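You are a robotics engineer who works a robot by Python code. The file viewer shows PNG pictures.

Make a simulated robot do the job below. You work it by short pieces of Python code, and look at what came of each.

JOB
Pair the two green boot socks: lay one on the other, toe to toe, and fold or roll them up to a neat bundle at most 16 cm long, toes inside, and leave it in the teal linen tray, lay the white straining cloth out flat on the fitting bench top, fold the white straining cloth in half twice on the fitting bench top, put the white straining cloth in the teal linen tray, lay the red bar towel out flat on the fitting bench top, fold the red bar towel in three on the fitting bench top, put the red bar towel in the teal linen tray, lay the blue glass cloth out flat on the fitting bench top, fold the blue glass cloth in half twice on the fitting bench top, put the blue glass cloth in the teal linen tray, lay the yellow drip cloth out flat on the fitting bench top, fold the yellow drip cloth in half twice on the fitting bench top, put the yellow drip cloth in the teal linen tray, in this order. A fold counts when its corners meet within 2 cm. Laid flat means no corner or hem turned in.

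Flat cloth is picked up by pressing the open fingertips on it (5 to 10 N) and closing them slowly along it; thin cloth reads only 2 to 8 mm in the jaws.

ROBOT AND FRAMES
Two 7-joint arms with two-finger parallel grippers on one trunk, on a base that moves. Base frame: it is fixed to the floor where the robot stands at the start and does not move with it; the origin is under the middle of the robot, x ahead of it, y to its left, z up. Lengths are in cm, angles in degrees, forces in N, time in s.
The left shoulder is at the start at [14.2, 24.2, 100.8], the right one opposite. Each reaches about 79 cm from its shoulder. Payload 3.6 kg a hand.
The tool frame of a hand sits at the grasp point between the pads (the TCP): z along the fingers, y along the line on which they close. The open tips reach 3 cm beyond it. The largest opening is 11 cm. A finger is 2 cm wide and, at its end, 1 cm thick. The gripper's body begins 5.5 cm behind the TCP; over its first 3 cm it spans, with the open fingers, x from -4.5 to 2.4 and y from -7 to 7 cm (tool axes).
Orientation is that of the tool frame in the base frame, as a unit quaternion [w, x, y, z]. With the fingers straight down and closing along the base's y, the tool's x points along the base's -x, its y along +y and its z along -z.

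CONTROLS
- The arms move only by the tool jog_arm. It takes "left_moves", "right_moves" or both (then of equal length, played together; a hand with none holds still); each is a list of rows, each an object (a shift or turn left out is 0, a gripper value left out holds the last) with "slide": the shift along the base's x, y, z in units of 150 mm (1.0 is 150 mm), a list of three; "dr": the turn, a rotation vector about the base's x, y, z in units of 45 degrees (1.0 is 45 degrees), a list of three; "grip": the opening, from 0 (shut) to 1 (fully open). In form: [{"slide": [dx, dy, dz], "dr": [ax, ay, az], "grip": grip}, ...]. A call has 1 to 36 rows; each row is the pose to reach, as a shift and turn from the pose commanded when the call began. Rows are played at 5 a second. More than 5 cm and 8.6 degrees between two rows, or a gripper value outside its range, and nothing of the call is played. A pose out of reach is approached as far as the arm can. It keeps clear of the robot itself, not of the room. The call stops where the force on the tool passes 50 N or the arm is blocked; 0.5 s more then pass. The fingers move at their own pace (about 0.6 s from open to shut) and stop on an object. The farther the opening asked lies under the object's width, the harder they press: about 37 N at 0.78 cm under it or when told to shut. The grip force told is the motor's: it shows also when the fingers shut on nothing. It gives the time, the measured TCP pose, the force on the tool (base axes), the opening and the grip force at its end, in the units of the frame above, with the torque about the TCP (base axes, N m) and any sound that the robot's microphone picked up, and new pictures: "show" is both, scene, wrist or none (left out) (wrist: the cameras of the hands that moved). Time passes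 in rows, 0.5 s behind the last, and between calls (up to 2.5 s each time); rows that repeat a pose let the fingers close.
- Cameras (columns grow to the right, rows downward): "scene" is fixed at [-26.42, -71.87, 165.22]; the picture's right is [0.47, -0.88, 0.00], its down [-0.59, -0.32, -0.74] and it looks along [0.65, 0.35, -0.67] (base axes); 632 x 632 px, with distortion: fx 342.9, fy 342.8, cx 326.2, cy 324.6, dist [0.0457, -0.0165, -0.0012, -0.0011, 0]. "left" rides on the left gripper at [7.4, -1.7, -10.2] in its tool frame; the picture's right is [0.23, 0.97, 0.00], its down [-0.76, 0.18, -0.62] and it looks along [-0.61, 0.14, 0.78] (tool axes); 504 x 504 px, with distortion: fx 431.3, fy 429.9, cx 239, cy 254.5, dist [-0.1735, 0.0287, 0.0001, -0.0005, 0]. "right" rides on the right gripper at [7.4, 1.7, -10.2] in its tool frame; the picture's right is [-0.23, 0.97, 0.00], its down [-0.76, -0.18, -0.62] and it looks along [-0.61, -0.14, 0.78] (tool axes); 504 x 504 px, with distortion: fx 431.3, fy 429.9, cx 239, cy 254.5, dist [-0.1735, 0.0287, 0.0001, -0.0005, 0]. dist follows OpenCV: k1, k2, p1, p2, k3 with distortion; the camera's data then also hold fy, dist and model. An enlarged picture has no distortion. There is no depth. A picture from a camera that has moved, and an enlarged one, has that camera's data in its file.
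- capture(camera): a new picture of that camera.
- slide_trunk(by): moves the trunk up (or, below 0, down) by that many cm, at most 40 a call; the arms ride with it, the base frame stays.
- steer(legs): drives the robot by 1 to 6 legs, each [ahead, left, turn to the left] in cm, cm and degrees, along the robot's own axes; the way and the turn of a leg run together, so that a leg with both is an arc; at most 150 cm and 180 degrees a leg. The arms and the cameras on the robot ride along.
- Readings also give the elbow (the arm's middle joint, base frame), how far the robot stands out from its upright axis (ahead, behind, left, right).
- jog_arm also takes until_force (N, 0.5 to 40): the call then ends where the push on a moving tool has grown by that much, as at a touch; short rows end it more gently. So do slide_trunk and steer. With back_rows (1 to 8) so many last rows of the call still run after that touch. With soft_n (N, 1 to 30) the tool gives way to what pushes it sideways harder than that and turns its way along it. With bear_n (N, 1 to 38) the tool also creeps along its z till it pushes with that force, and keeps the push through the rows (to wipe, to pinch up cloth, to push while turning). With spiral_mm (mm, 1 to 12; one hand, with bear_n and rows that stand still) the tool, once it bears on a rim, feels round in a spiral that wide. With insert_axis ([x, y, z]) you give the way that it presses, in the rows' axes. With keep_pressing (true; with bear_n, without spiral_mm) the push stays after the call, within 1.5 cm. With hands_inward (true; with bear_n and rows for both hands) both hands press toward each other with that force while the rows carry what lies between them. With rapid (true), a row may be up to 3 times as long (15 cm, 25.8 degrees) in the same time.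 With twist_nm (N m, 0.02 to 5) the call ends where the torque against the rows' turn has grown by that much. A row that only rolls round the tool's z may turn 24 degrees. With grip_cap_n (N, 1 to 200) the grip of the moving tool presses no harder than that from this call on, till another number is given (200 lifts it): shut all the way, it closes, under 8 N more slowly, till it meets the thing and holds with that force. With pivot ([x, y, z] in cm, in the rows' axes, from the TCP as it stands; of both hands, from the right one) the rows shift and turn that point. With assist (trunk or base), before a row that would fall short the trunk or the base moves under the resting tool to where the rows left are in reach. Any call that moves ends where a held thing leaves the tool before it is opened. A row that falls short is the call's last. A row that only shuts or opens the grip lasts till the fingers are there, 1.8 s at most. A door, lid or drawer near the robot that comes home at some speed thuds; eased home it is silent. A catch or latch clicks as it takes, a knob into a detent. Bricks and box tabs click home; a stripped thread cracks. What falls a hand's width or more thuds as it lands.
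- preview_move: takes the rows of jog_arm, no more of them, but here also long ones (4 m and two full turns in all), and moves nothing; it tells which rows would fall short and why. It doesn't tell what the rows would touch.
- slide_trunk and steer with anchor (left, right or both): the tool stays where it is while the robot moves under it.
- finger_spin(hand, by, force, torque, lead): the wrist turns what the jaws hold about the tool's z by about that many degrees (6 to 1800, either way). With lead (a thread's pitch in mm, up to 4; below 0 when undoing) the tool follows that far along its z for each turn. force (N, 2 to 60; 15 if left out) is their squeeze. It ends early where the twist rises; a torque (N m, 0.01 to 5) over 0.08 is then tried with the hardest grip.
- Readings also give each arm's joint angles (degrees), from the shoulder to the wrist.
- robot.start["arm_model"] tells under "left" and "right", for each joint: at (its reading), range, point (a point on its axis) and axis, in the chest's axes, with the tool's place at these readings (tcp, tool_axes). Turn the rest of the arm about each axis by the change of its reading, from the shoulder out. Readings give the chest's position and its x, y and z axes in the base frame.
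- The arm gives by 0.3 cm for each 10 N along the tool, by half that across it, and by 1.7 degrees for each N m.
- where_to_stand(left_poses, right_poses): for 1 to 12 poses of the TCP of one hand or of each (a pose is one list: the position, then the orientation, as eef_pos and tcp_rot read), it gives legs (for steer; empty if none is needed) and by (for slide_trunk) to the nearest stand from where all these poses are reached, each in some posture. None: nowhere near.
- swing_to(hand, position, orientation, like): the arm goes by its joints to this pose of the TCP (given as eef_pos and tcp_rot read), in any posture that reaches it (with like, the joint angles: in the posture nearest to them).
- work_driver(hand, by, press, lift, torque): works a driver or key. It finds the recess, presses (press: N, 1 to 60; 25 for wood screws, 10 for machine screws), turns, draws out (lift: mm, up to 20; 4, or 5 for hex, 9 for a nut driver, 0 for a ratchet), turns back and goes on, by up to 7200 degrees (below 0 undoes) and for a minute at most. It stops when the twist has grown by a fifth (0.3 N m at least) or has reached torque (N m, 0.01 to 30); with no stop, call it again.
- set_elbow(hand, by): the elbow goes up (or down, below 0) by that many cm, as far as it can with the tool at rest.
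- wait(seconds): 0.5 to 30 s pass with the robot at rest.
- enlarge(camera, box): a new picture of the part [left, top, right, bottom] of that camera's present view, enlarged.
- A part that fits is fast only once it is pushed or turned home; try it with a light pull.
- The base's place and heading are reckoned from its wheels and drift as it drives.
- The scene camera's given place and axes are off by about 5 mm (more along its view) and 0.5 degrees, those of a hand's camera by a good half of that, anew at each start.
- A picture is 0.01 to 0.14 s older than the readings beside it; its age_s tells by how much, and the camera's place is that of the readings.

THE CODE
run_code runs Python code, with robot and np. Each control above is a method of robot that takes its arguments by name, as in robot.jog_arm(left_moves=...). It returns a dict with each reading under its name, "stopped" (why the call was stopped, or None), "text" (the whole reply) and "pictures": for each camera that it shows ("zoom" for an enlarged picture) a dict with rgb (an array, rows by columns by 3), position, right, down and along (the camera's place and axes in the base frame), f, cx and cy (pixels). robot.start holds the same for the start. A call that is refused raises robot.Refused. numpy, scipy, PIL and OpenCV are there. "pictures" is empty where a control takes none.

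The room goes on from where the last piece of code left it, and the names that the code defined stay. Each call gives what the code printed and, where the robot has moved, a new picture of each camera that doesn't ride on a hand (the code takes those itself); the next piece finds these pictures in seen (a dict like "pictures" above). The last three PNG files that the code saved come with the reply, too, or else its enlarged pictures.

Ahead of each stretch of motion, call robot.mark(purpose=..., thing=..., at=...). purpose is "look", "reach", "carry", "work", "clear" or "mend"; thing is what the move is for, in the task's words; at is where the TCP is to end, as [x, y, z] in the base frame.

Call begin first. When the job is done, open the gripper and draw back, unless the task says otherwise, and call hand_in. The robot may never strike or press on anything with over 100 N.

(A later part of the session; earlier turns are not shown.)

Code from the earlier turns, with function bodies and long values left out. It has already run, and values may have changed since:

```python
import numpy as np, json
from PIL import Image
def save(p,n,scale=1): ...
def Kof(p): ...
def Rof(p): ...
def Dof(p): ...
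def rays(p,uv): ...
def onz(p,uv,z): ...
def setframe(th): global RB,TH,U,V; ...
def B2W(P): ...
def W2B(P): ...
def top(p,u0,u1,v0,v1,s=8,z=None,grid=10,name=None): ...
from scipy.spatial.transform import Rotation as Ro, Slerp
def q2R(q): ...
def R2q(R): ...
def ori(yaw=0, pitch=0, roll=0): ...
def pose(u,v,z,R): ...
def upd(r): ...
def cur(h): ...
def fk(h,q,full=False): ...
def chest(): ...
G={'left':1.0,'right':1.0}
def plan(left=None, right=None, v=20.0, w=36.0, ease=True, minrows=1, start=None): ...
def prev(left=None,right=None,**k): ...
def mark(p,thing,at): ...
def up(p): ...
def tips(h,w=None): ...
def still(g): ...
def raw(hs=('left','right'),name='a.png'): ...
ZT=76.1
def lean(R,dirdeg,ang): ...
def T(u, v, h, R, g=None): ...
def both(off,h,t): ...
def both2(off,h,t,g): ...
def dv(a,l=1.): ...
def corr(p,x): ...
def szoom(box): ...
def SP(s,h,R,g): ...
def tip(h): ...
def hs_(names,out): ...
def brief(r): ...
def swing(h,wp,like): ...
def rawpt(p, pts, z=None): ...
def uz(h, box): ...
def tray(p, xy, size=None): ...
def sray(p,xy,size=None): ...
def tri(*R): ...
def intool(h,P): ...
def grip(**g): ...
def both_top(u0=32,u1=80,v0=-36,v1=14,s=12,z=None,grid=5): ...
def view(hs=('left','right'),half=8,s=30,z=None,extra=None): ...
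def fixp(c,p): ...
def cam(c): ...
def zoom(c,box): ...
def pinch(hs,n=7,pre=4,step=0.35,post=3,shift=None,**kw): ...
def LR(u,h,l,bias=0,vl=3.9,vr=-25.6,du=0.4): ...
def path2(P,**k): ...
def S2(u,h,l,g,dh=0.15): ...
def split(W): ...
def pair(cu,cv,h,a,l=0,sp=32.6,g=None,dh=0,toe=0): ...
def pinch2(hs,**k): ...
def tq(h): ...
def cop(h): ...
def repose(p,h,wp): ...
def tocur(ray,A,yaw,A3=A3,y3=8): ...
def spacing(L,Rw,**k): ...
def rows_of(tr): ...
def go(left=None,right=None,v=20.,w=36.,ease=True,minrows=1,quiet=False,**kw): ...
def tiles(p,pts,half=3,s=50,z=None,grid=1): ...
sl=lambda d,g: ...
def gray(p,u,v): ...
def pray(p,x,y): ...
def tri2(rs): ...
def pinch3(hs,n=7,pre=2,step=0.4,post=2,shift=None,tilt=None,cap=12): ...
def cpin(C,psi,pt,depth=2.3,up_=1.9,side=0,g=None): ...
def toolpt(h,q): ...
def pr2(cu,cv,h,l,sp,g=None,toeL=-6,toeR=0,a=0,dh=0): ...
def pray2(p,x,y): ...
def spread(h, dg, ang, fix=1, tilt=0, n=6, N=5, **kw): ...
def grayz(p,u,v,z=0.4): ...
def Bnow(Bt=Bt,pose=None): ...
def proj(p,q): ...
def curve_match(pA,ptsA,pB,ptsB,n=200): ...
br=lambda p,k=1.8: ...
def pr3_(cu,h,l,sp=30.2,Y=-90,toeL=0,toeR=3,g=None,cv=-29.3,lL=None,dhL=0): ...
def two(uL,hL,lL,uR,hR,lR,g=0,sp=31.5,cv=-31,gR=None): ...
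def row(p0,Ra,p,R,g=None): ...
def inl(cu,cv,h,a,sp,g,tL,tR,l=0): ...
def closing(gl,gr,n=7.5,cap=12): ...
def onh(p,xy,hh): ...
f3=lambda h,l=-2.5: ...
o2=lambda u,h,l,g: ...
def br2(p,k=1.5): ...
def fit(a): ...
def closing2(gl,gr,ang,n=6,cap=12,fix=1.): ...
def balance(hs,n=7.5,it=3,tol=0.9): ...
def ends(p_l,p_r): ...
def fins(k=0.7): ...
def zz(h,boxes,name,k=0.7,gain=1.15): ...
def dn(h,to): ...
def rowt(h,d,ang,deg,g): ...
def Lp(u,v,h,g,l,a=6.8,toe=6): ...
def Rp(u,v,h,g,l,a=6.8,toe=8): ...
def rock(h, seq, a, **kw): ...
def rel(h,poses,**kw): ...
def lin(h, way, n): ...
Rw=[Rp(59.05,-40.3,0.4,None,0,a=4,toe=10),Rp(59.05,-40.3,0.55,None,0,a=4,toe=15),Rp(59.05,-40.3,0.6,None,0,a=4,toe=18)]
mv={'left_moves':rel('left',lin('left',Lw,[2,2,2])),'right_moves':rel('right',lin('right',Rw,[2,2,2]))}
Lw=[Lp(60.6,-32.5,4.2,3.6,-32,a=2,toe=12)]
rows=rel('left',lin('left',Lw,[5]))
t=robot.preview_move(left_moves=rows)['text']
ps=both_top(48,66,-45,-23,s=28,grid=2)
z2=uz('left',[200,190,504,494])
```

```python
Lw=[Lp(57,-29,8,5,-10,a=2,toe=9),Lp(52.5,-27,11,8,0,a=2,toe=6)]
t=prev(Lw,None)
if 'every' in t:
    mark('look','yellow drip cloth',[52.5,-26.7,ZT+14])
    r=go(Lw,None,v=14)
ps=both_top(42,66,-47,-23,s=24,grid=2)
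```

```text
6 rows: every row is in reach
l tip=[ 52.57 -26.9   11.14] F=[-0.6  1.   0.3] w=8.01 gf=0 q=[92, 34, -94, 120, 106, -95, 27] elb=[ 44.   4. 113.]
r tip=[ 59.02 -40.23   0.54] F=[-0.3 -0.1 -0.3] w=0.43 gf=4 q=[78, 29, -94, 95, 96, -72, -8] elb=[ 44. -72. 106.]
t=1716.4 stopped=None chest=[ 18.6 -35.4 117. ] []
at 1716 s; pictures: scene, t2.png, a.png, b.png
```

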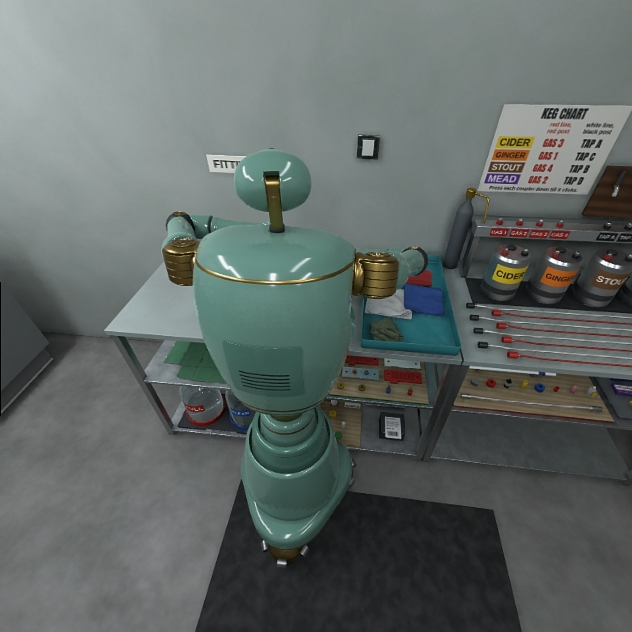

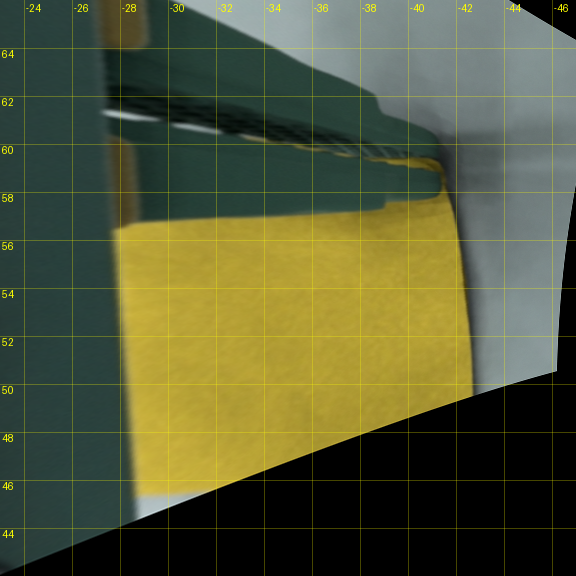

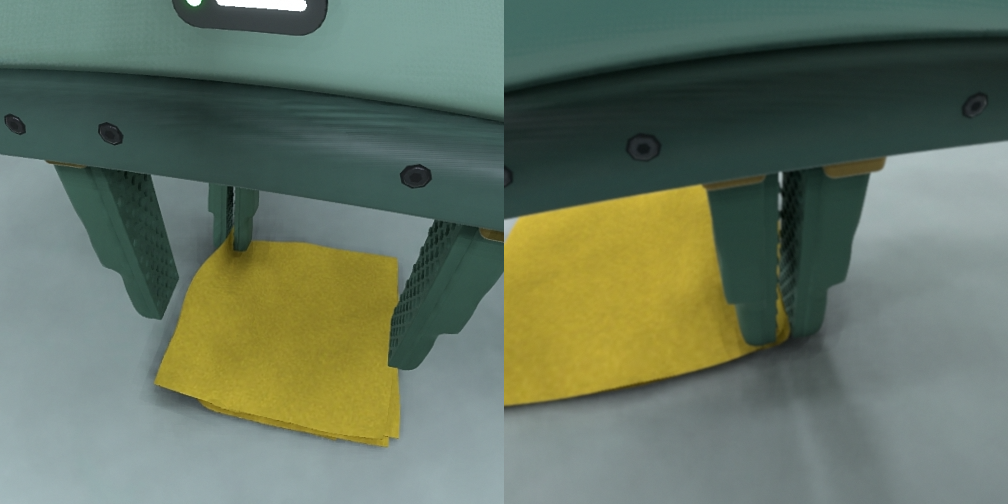

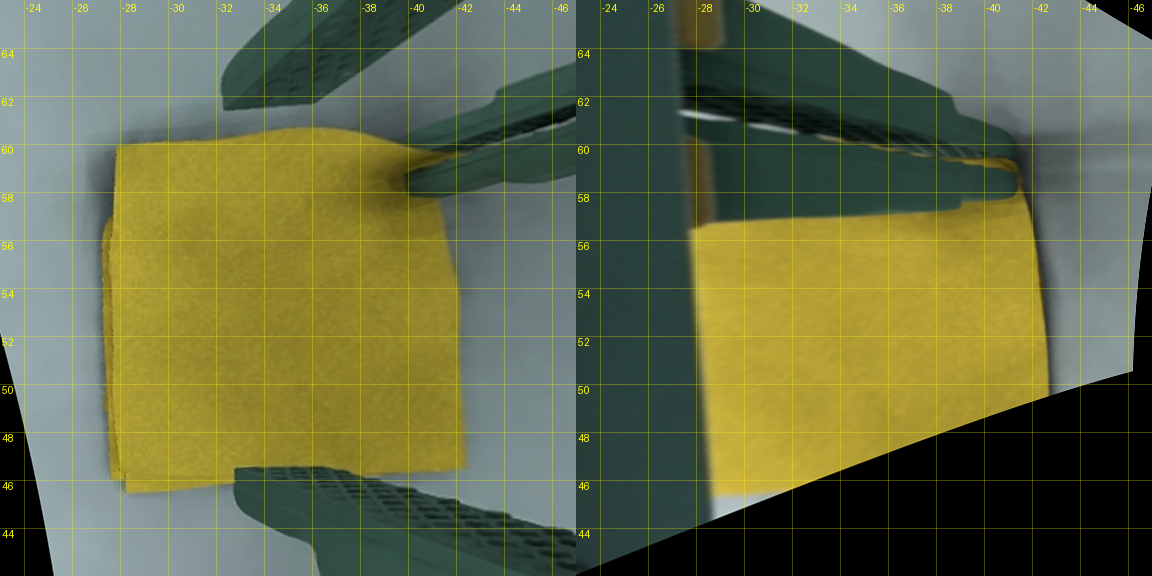

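```python
zs=zz('left',[[140,345,230,435],[330,385,414,469],[340,220,424,304]],'a.png',k=0.6,gain=1.2)
print(W2B(ps['left']['position']))
```

```text
[ 50.66 -18.02  99.54]
at 1716 s; pictures: a.png
```

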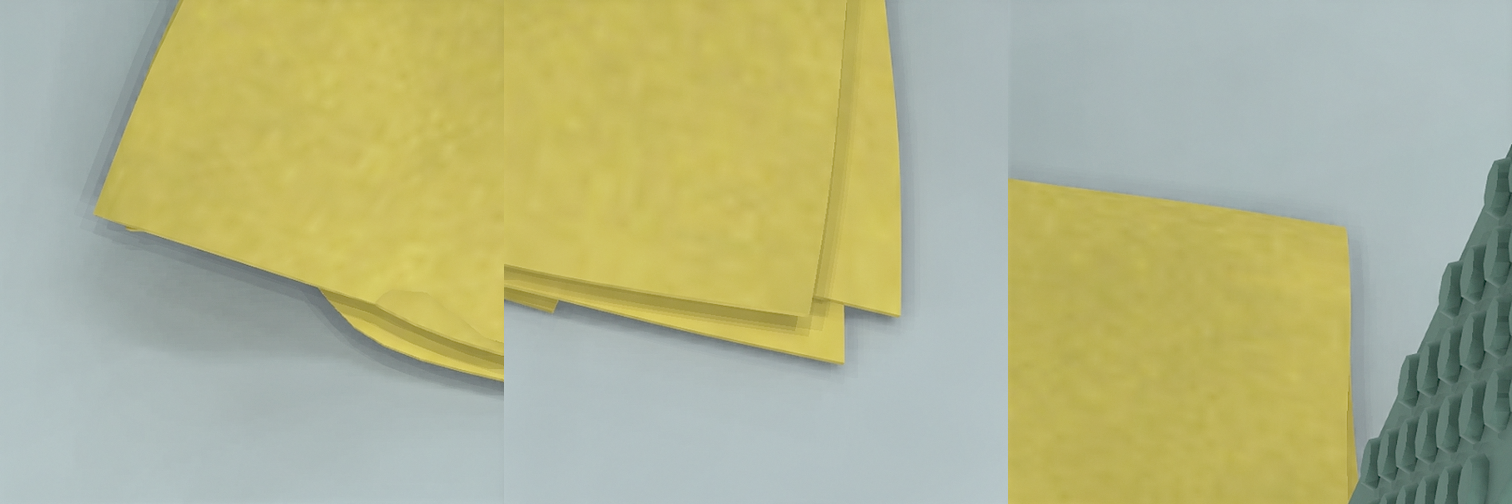

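```python
Lw=[Lp(56.5,-28.6,7,6,-1,a=2,toe=6),Lp(59.0,-29.3,3.6,4.4,-3,a=2,toe=6),Lp(59.05,-29.3,2.2,4.4,-3,a=2,toe=6)]
rows=rel('left',lin('left',Lw,[3,4,2]));t=robot.preview_move(left_moves=rows)['text'];print(t)
mark('reach','yellow drip cloth',[57.4,-29,ZT+3.3])
r=upd(robot.jog_arm(left_moves=rows,grip_cap_n=200));g=r['left_gripper_width']/11;G['left']=g;brief(r)
d=np.array([56.9+g*5.5,-29.3,0.3])-tip('left')
r=upd(robot.jog_arm(left_moves=[sl(d*[1,1,0.3],g),sl(d*[1,1,0.6],g),sl(d*[1,1,0.85],g)]+[sl(d,g)]*3,bear_n=3));brief(r)
print(cop('left'))
ps=both_top(48,66,-45,-23,s=28,grid=2)
z2=uz('left',[190,270,370,450])
Image.fromarray(np.clip((up(z2)/255)**0.65*1.2*255,0,255).astype(np.uint8)).resize((756,756),Image.LANCZOS).save('c.png')
```

```text
every row is in reach
l tip=[ 58.99 -29.47   2.25] F=[ 0.4 -0.1  0.6] w=4.40 gf=0 q=[81, 23, -93, 92, 103, -90, 8] elb=[ 45.  -2. 107.]
r tip=[ 59.04 -40.24   0.53] F=[ 0.5  0.8 -0.8] w=0.43 gf=4 q=[78, 29, -94, 95, 96, -72, -8] elb=[ 44. -72. 106.]
t=1718.7 stopped=None chest=[ 18.6 -35.4 117. ] []
l tip=[ 59.15 -29.4    0.21] F=[-1.2  0.3  4. ] w=4.38 gf=0 q=[79, 22, -93, 89, 100, -88, 6] elb=[ 44.  -2. 106.]
r tip=[ 58.98 -40.22   0.55] F=[-0.  -0.5  0.3] w=0.43 gf=4 q=[78, 29, -94, 95, 96, -72, -8] elb=[ 44. -72. 106.]
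t=1720.3 stopped=None chest=[ 18.5 -35.4 117. ] ['left_mean force: [-3.41, -2.69, 7.96]', 'right_mean force: [0.21, 0.32, 0.28]']
(0.41, 3.9)
at 1720 s; pictures: scene, a.png, b.png, c.png
```

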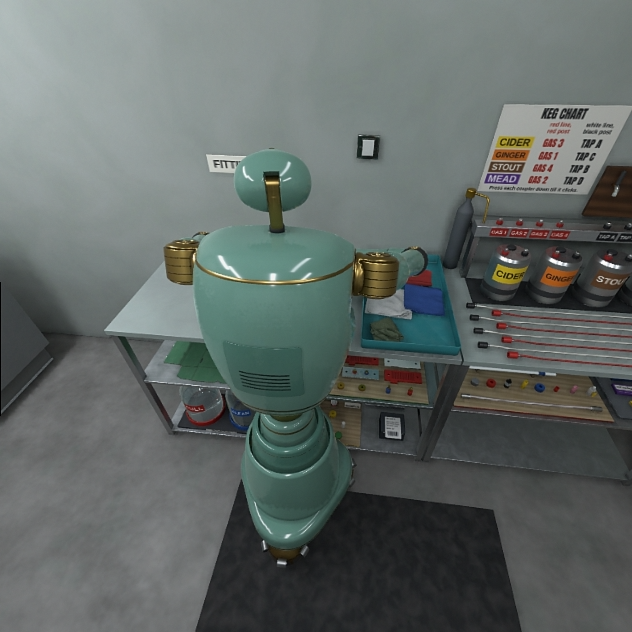

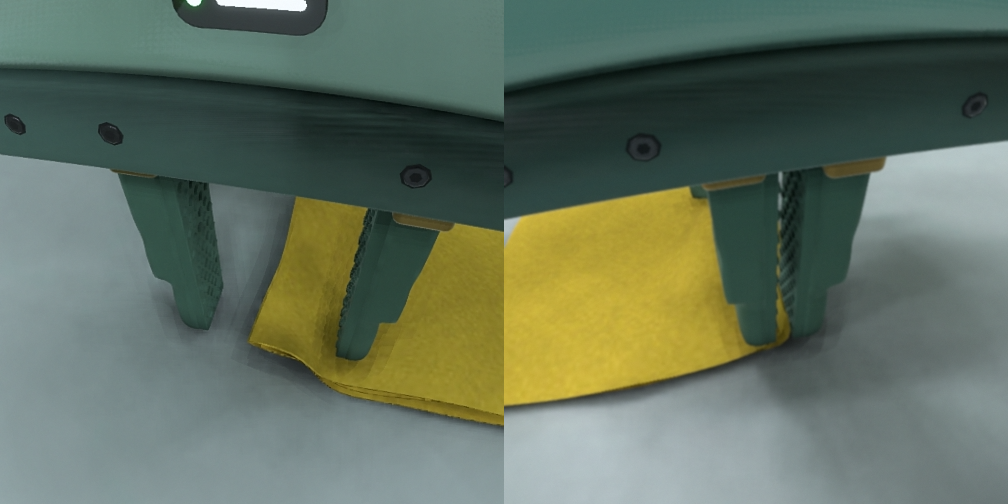

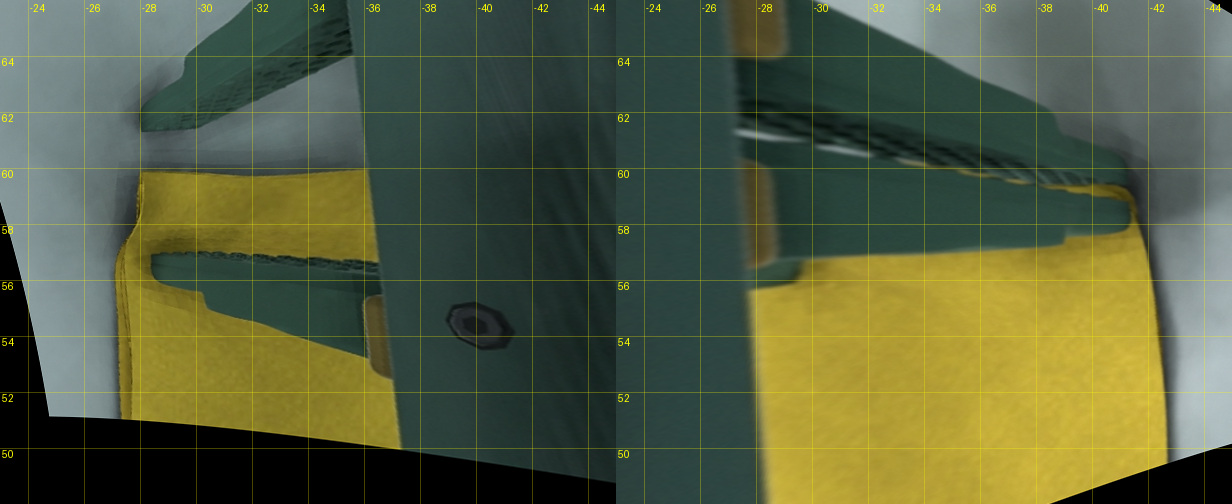

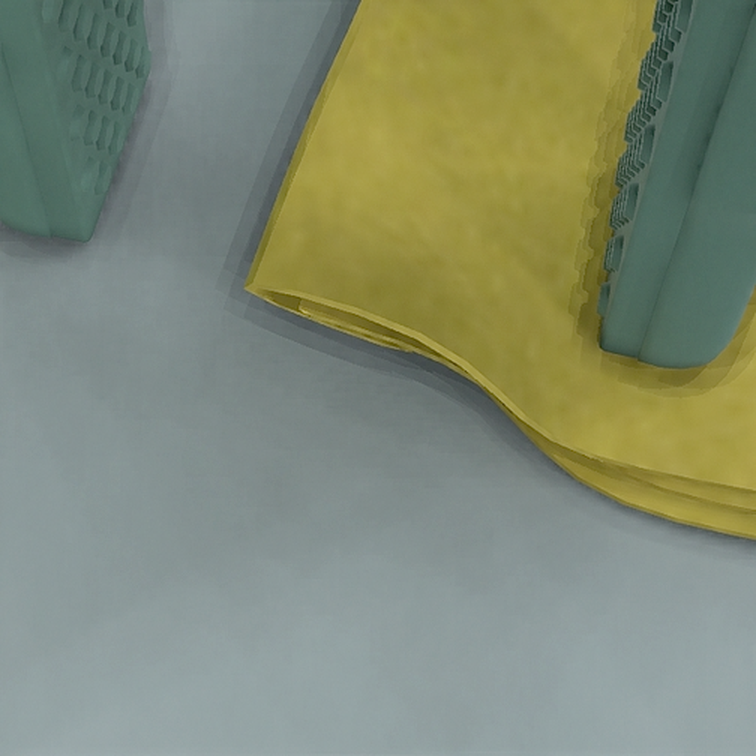

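```python
seq=[(1,4.0),(2,3.55),(3,3.1),(4,2.7),(5,2.7),(10,2.7),(15,2.35),(20,2.35),(25,2.35),(30,2.0),(32,2.0),(32,2.0)]
r=rock('left',seq,2,bear_n=3)
ps=both_top(48,66,-45,-23,s=28,grid=2)
z2=uz('left',[200,270,360,430])
Image.fromarray(np.clip((up(z2)/255)**0.65*1.2*255,0,255).astype(np.uint8)).resize((756,756),Image.LANCZOS).save('c.png')
```

```text
l tip=[ 57.97 -29.42   1.17] F=[1.4 0.6 7.5] w=1.92 gf=0 q=[73, 27, -100, 114, 56, -93, 35] elb=[ 42.   1. 103.]
r tip=[ 58.98 -40.21   0.56] F=[0.7 0.1 0. ] w=0.43 gf=5 q=[78, 29, -94, 95, 96, -72, -8] elb=[ 44. -72. 106.]
t=1723.1 stopped=None chest=[ 18.5 -35.4 117. ] []
at 1723 s; pictures: scene, a.png, b.png, c.png
```

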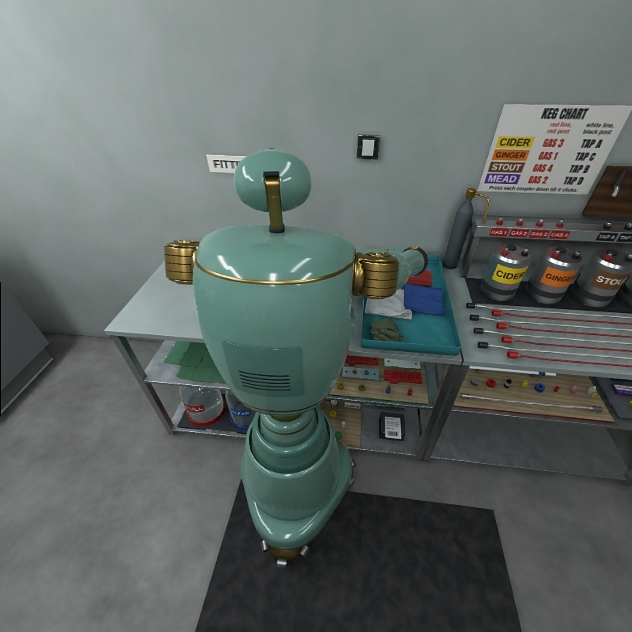

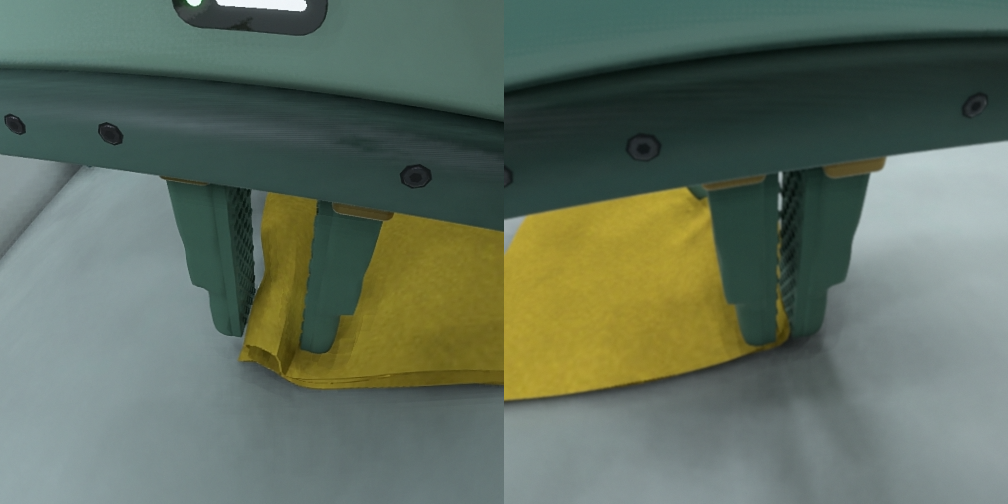

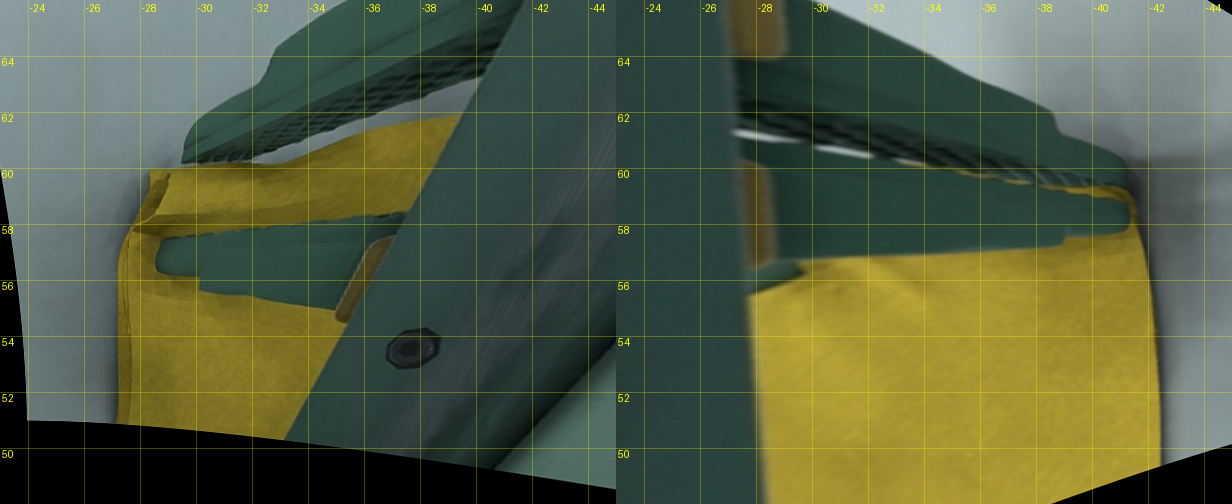

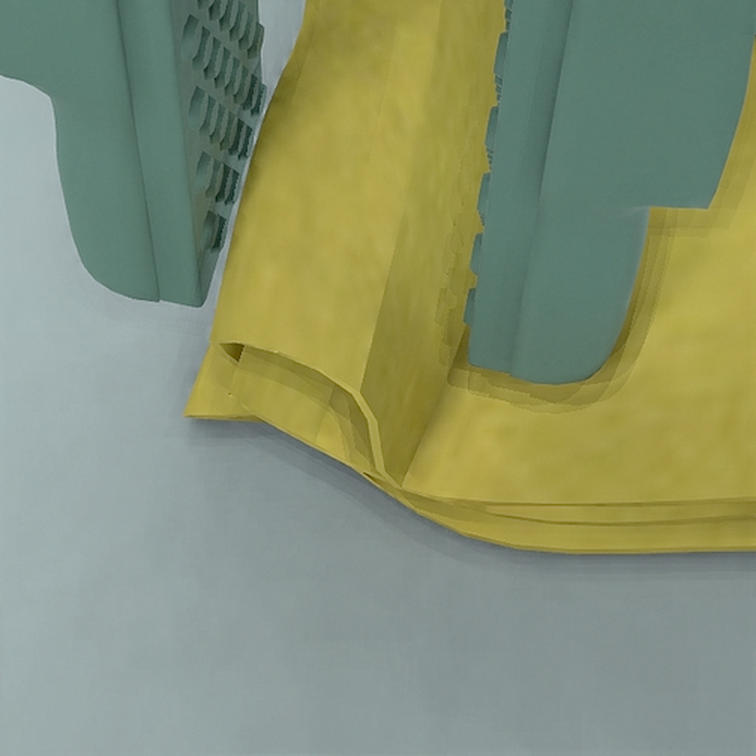

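```python
G['left']=1.92/11
Lw=[Lp(58.45,-29.4,1.5,2.9,27,a=2,toe=6),Lp(58.6,-29.6,3.6,3.4,15,a=2,toe=8),Lp(59.2,-32.5,4.4,3.4,3,a=2,toe=15),Lp(59.5,-34.7,3.6,3.4,0,a=2,toe=21),Lp(59.5,-34.7,1.5,3.4,0,a=2,toe=21)]
rows=rel('left',lin('left',Lw,[2,2,2,2,3]));t=robot.preview_move(left_moves=rows)['text'];print(t)
if 'every' in t:
    mark('mend','yellow drip cloth',[59.5,-33.6,ZT+4.3])
    r=upd(robot.jog_arm(left_moves=rows));G['left']=3.4/11;brief(r)
ps=both_top(48,66,-45,-23,s=28,grid=2)
z2=uz('left',[160,210,454,504])
Image.fromarray(np.clip((up(z2)/255)**0.65*1.2*255,0,255).astype(np.uint8)).resize((756,756),Image.LANCZOS).save('c.png')
```

```text
every row is in reach
l tip=[ 59.38 -34.42   1.33] F=[ 0.2  0.6 -0.6] w=3.37 gf=0 q=[74, 24, -88, 92, 93, -74, -1] elb=[ 43.  -1. 104.]
r tip=[ 59.03 -40.23   0.55] F=[-1.3  0.3  0.1] w=0.43 gf=5 q=[78, 29, -94, 95, 96, -72, -8] elb=[ 44. -72. 106.]
t=1725.7 stopped=None chest=[ 18.6 -35.4 117. ] []
at 1726 s; pictures: scene, a.png, b.png, c.png
```

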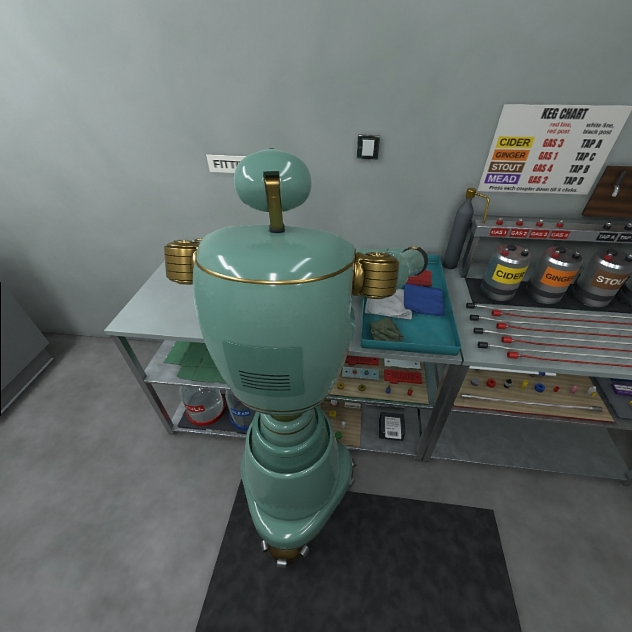

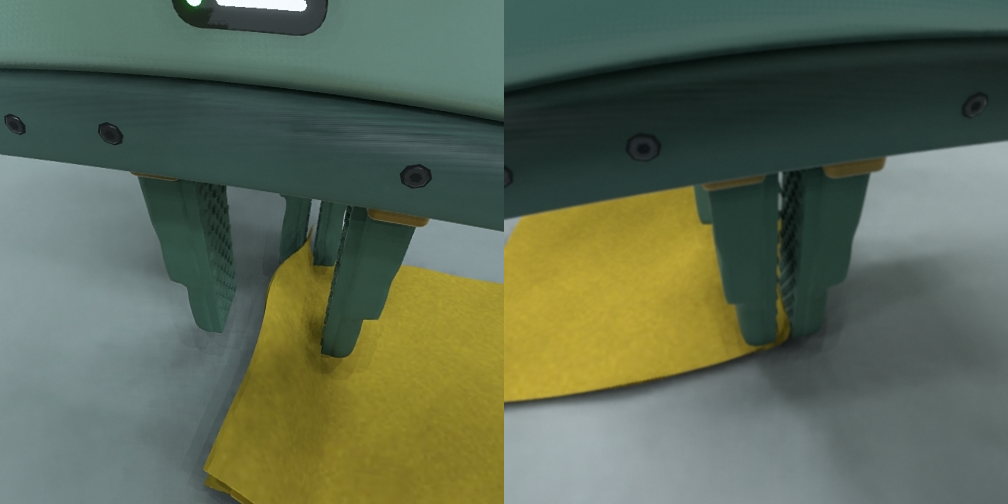

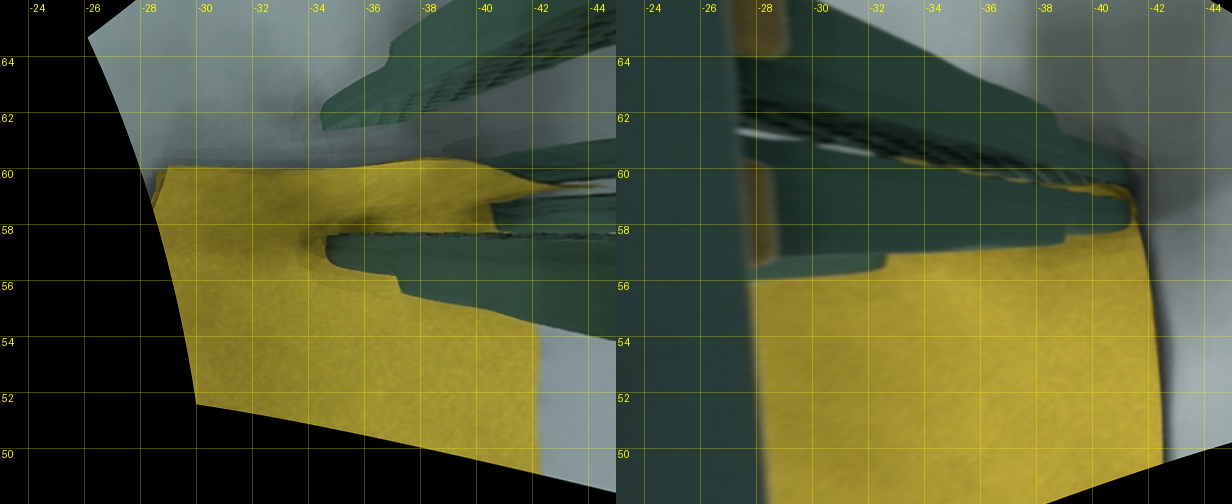

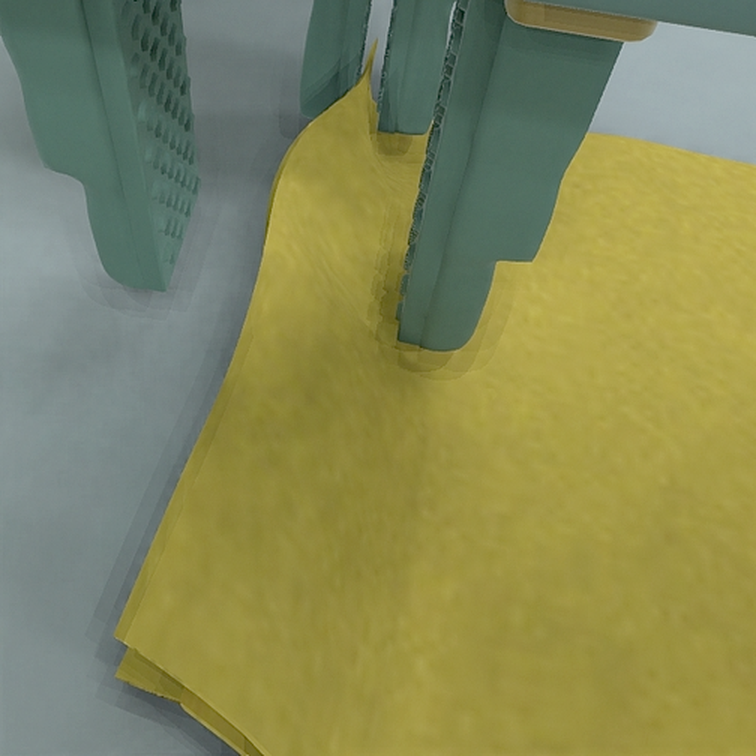

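```python
g=G['left']
d=np.array([59.15,-34.5,0.68])-tip('left')
r=upd(robot.jog_arm(left_moves=[sl(d*[1,1,0.6],g)]+[sl(d,g)]*2));brief(r)
z1=uz('left',[190,220,390,420])
seq=[(1,3.0),(3,2.6),(6,2.25),(11,1.9),(16,1.9),(21,1.55),(24,1.55),(24,1.55)]
r=rock('left',seq,2)
ps=both_top(48,66,-45,-23,s=28,grid=2)
z2=uz('left',[190,220,390,420])
Image.fromarray(np.clip((np.hstack([up(z1),up(z2)])/255)**0.65*1.2*255,0,255).astype(np.uint8)).resize((1400,700),Image.LANCZOS).save('c.png')
```

```text
l tip=[ 59.22 -34.66   0.62] F=[-0.6 -0.3  0.2] w=3.37 gf=0 q=[73, 23, -88, 91, 93, -73, -2] elb=[ 43.  -1. 103.]
r tip=[ 59.02 -40.23   0.55] F=[-0.6  0.2  0.5] w=0.43 gf=5 q=[78, 29, -94, 95, 96, -72, -8] elb=[ 44. -72. 106.]
t=1726.5 stopped=None chest=[ 18.6 -35.4 117. ] []
l tip=[ 58.24 -34.73   1.31] F=[-0.1  0.4  0. ] w=1.45 gf=0 q=[67, 28, -90, 110, 54, -74, 18] elb=[ 41.   1. 101.]
r tip=[ 59.01 -40.22   0.55] F=[-0.8 -0.  -0.2] w=0.43 gf=5 q=[78, 29, -94, 95, 96, -72, -8] elb=[ 44. -72. 106.]
t=1728.4 stopped=None chest=[ 18.6 -35.4 117. ] []
at 1728 s; pictures: scene, a.png, b.png, c.png
```

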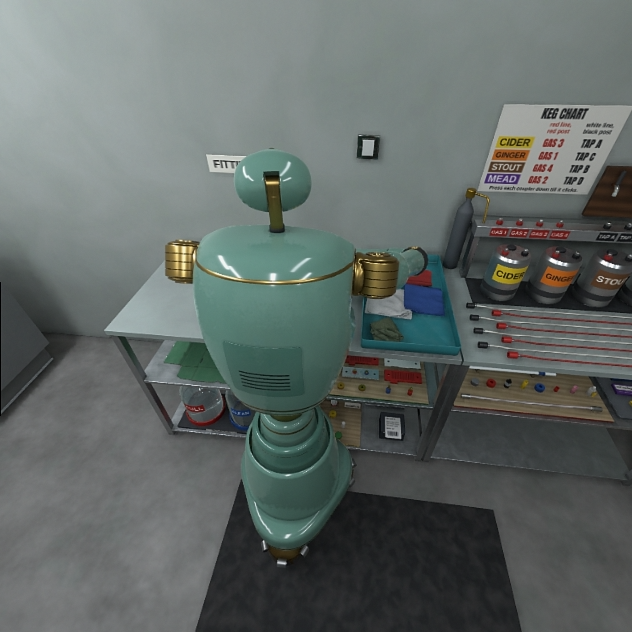

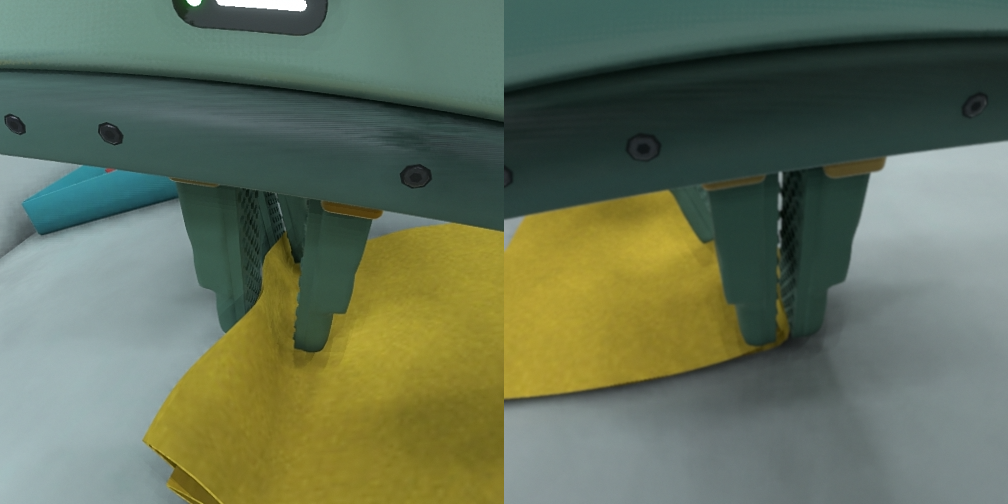

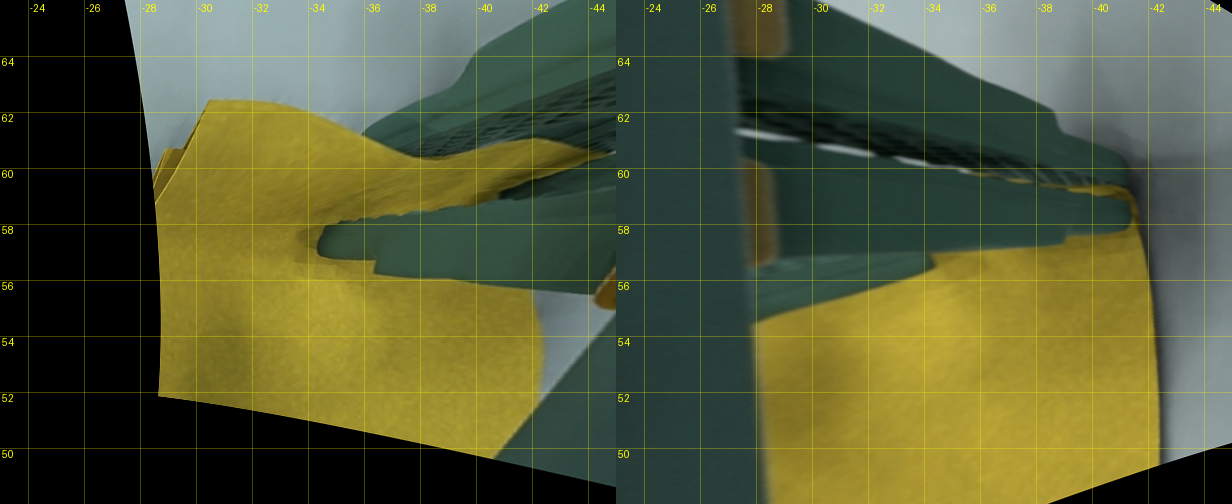

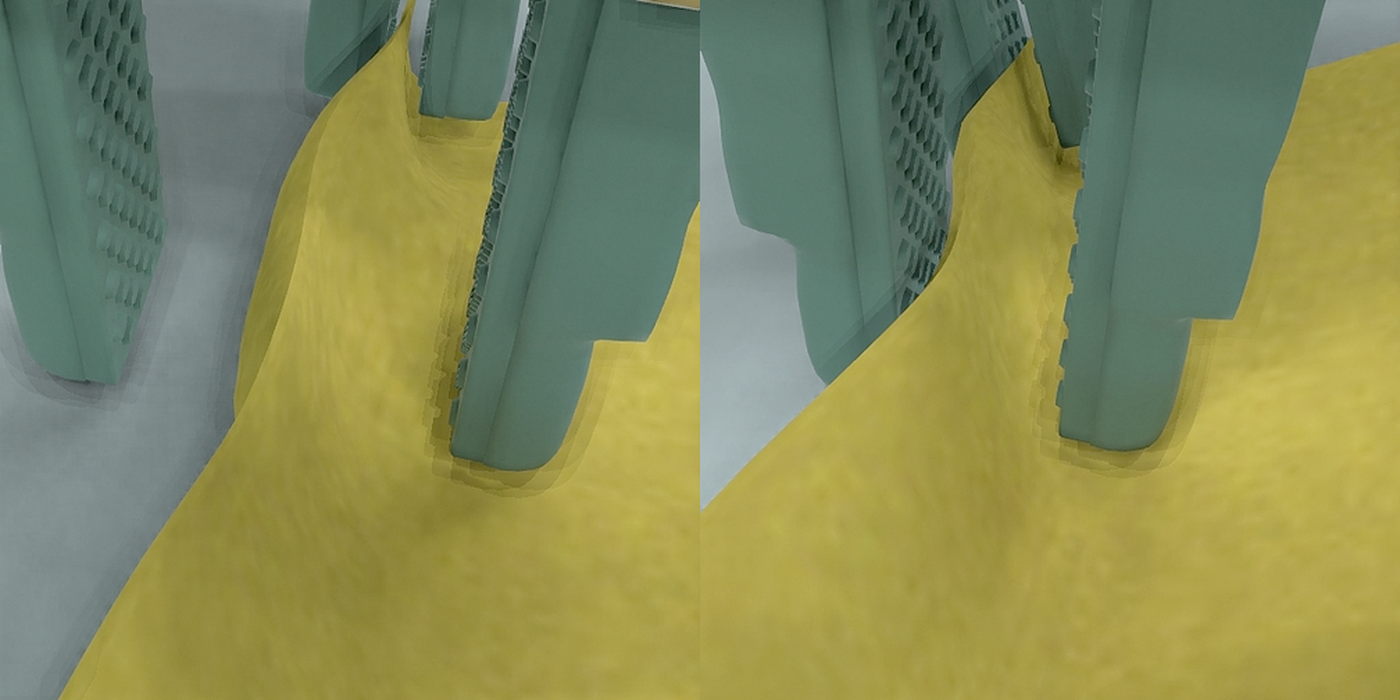

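```python
G['left']=1.45/11
Lw=[Lp(58.15,-34.5,0.95,1.12,4,a=2,toe=20),Lp(58.1,-32.2,0.85,1.12,0,a=2,toe=12),Lp(58.0,-29.7,0.75,1.12,0,a=2,toe=5)]
P=lin('left',Lw,[4,4,4]);P=[(p,R,(1.45 if i<2 else 1.12)/11) for i,(p,R,g) in enumerate(P)]
rows=rel('left',P);t=robot.preview_move(left_moves=rows)['text'];print(t)
if 'every' in t:
    mark('mend','yellow drip cloth',[58,-29.4,ZT+3.7])
    r=upd(robot.jog_arm(left_moves=rows));G['left']=1.12/11;brief(r)
ps=both_top(48,66,-45,-23,s=28,grid=2)
z2=uz('left',[200,250,360,410])
Image.fromarray(np.clip((up(z2)/255)**0.65*1.2*255,0,255).astype(np.uint8)).resize((756,756),Image.LANCZOS).save('c.png')
```

```text
every row is in reach
l tip=[ 58.13 -29.71   0.57] F=[-0.4 -2.4  2.5] w=1.10 gf=1 q=[81, 23, -97, 95, 96, -86, 12] elb=[ 45.  -2. 107.]
r tip=[ 59.05 -40.15   0.68] F=[-0.   2.8  0.3] w=0.43 gf=4 q=[78, 29, -94, 95, 96, -72, -8] elb=[ 44. -72. 106.]
t=1731.4 stopped=None chest=[ 18.6 -35.4 117. ] []
at 1731 s; pictures: scene, a.png, b.png, c.png
```

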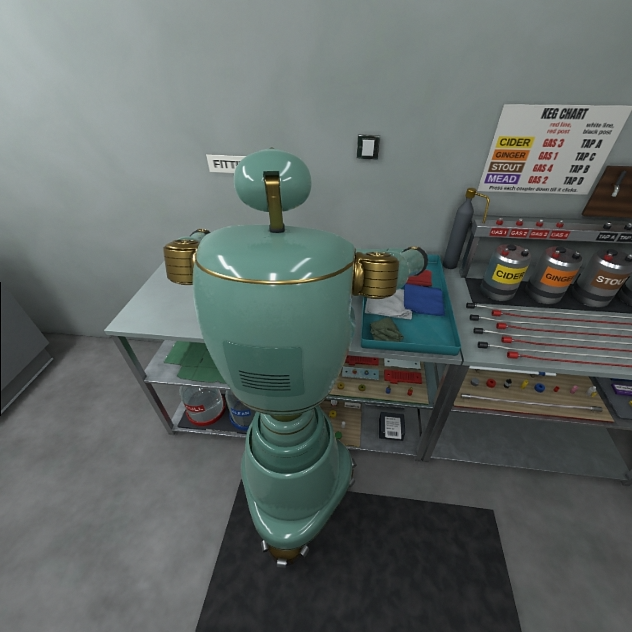

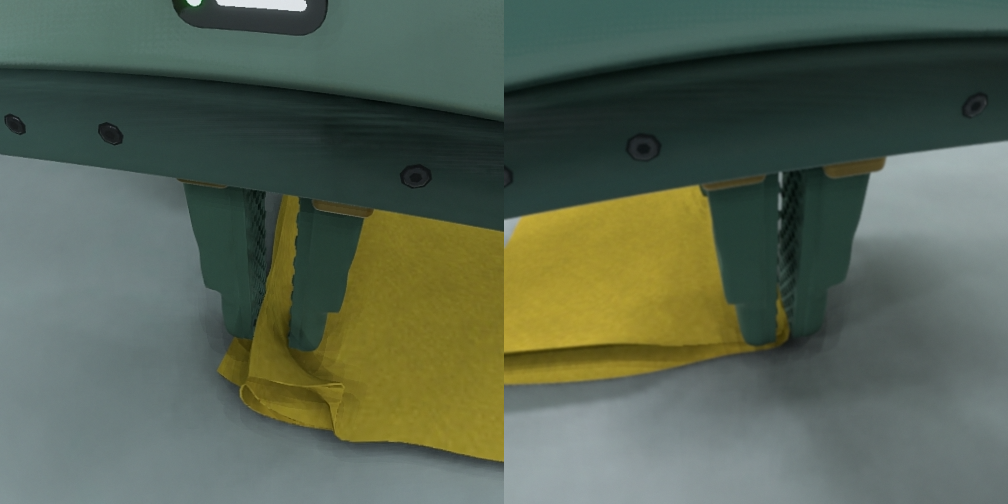

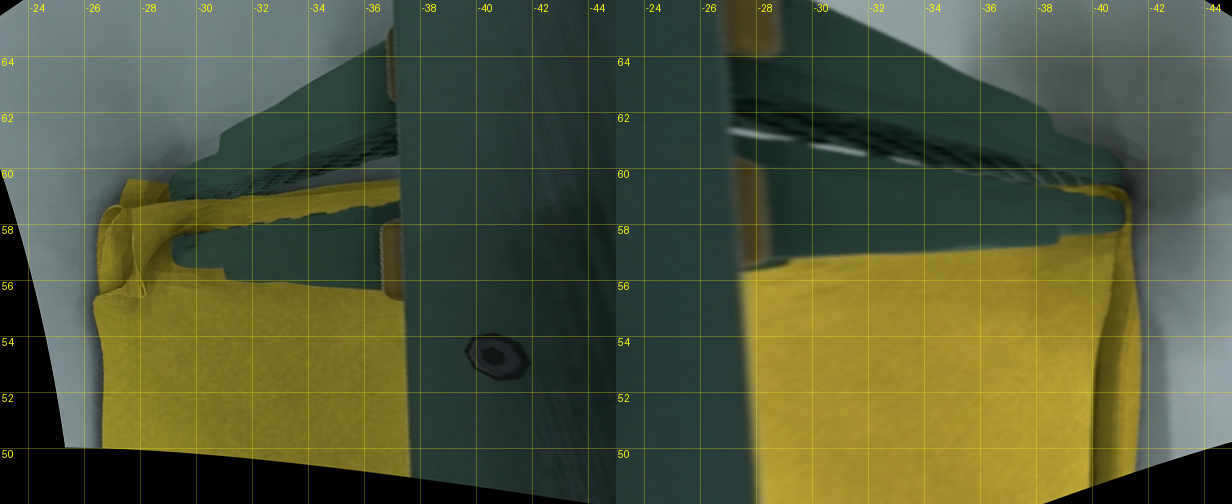

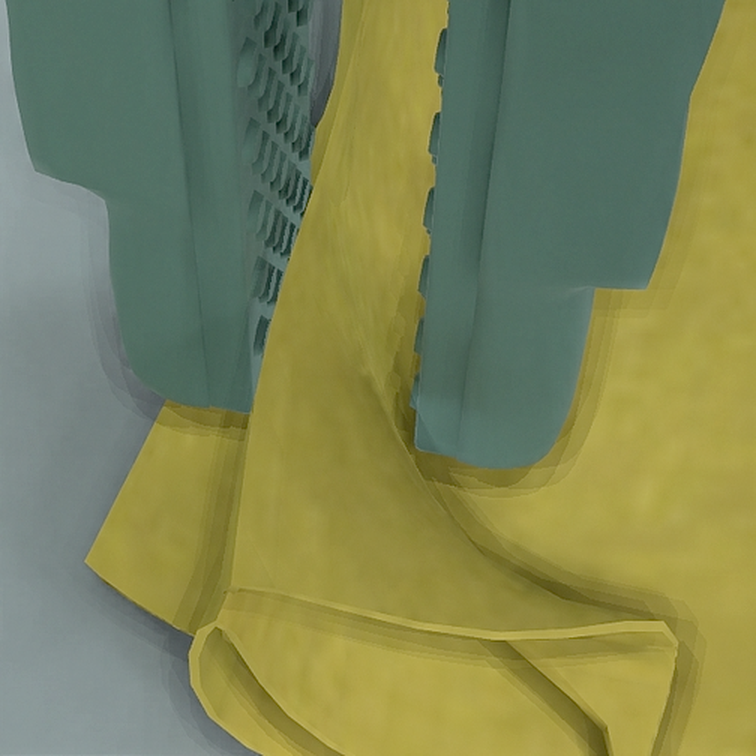

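```python
rows=[sl([0,-0.3,0.15],1.12/11),sl([0,-0.45,0.2],0.78/11),sl([0,-0.45,0.2],0.78/11),sl([0,-0.45,0.2],0.42/11),sl([0,-0.45,0.2],0.42/11),sl([0,-0.45,0.2],0.42/11)]
r=upd(robot.jog_arm(left_moves=rows));G['left']=0.42/11;brief(r)
z2=uz('left',[190,260,390,460])
Image.fromarray(np.clip((up(z2)/255)**0.65*1.2*255,0,255).astype(np.uint8)).resize((756,756),Image.LANCZOS).save('c.png')
```

```text
l tip=[ 58.1  -30.27   0.81] F=[ 0.3 -0.2  0.8] w=0.41 gf=0 q=[81, 22, -96, 94, 96, -86, 11] elb=[ 45.  -2. 107.]
r tip=[ 59.   -40.26   0.53] F=[0.4 1.1 0.1] w=0.43 gf=4 q=[78, 29, -94, 95, 96, -72, -8] elb=[ 44. -72. 106.]
t=1732.7 stopped=None chest=[ 18.6 -35.4 117. ] ['left_mean force: [0.5, -0.25, 1.35]', 'right_mean force: [-0.31, 0.72, 0.16]']
at 1733 s; pictures: scene, c.png
```

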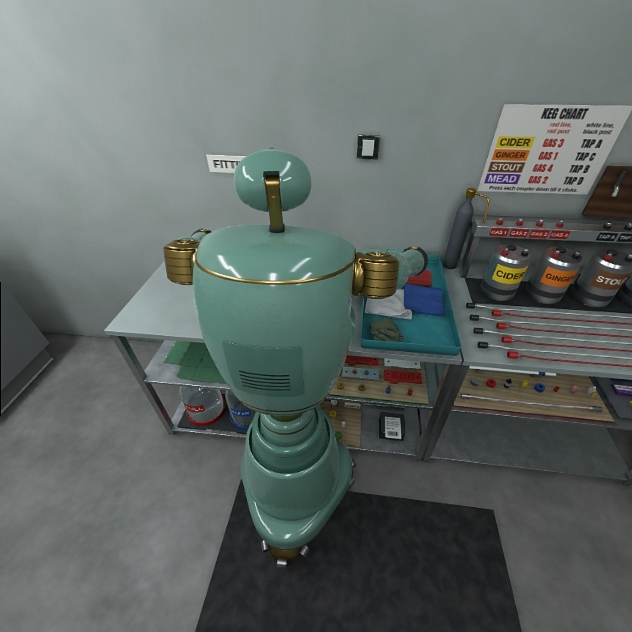

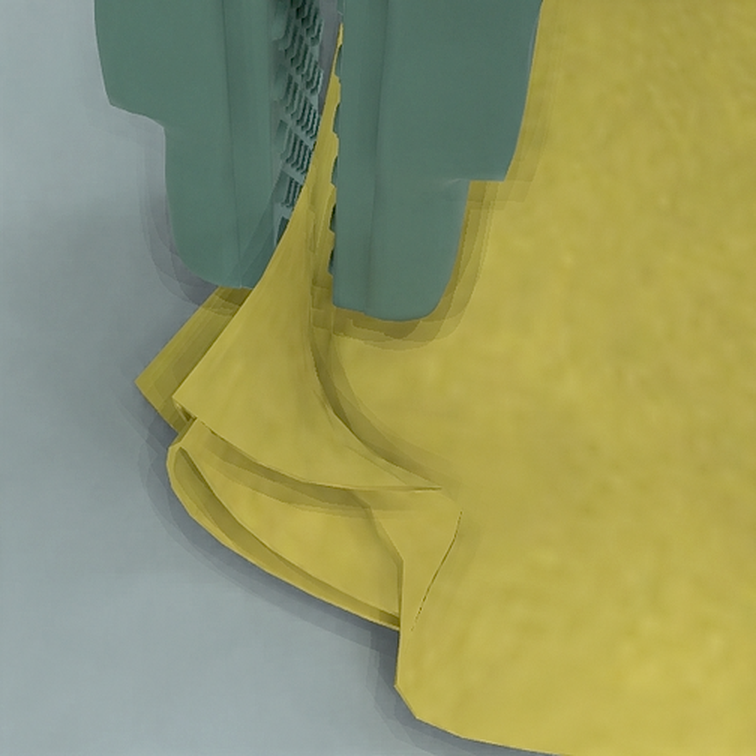

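```python
Lw=[Lp(58.1,-30.2,1.0,1.8,0,a=2,toe=5),Lp(58.1,-30.0,4.2,3.5,0,a=2,toe=8),Lp(57.0,-25.0,5.5,6,0,a=2,toe=28)]
rows=rel('left',lin('left',Lw,[2,2,4]));t=robot.preview_move(left_moves=rows)['text'];print(t)
if 'every' in t:
    mark('look','yellow drip cloth',[57,-23.6,ZT+8.2])
    r=upd(robot.jog_arm(left_moves=rows));G['left']=6/11;brief(r)
ps=both_top(42,66,-47,-23,s=24,grid=2)
print(W2B(ps['left']['position']))
```

```text
every row is in reach
l tip=[ 56.84 -24.89   5.69] F=[ 0.2  0.9 -0.6] w=6.02 gf=0 q=[72, 47, -83, 110, 99, -69, -10] elb=[ 37.   9. 107.]
r tip=[ 59.01 -40.28   0.51] F=[ 0.5 -0.4  0.2] w=0.43 gf=4 q=[78, 29, -94, 95, 96, -72, -8] elb=[ 44. -72. 106.]
t=1734.9 stopped=None chest=[ 18.6 -35.4 117. ] []
[ 54.96 -12.2   89.96]
at 1735 s; pictures: scene, t2.png, a.png, b.png
```

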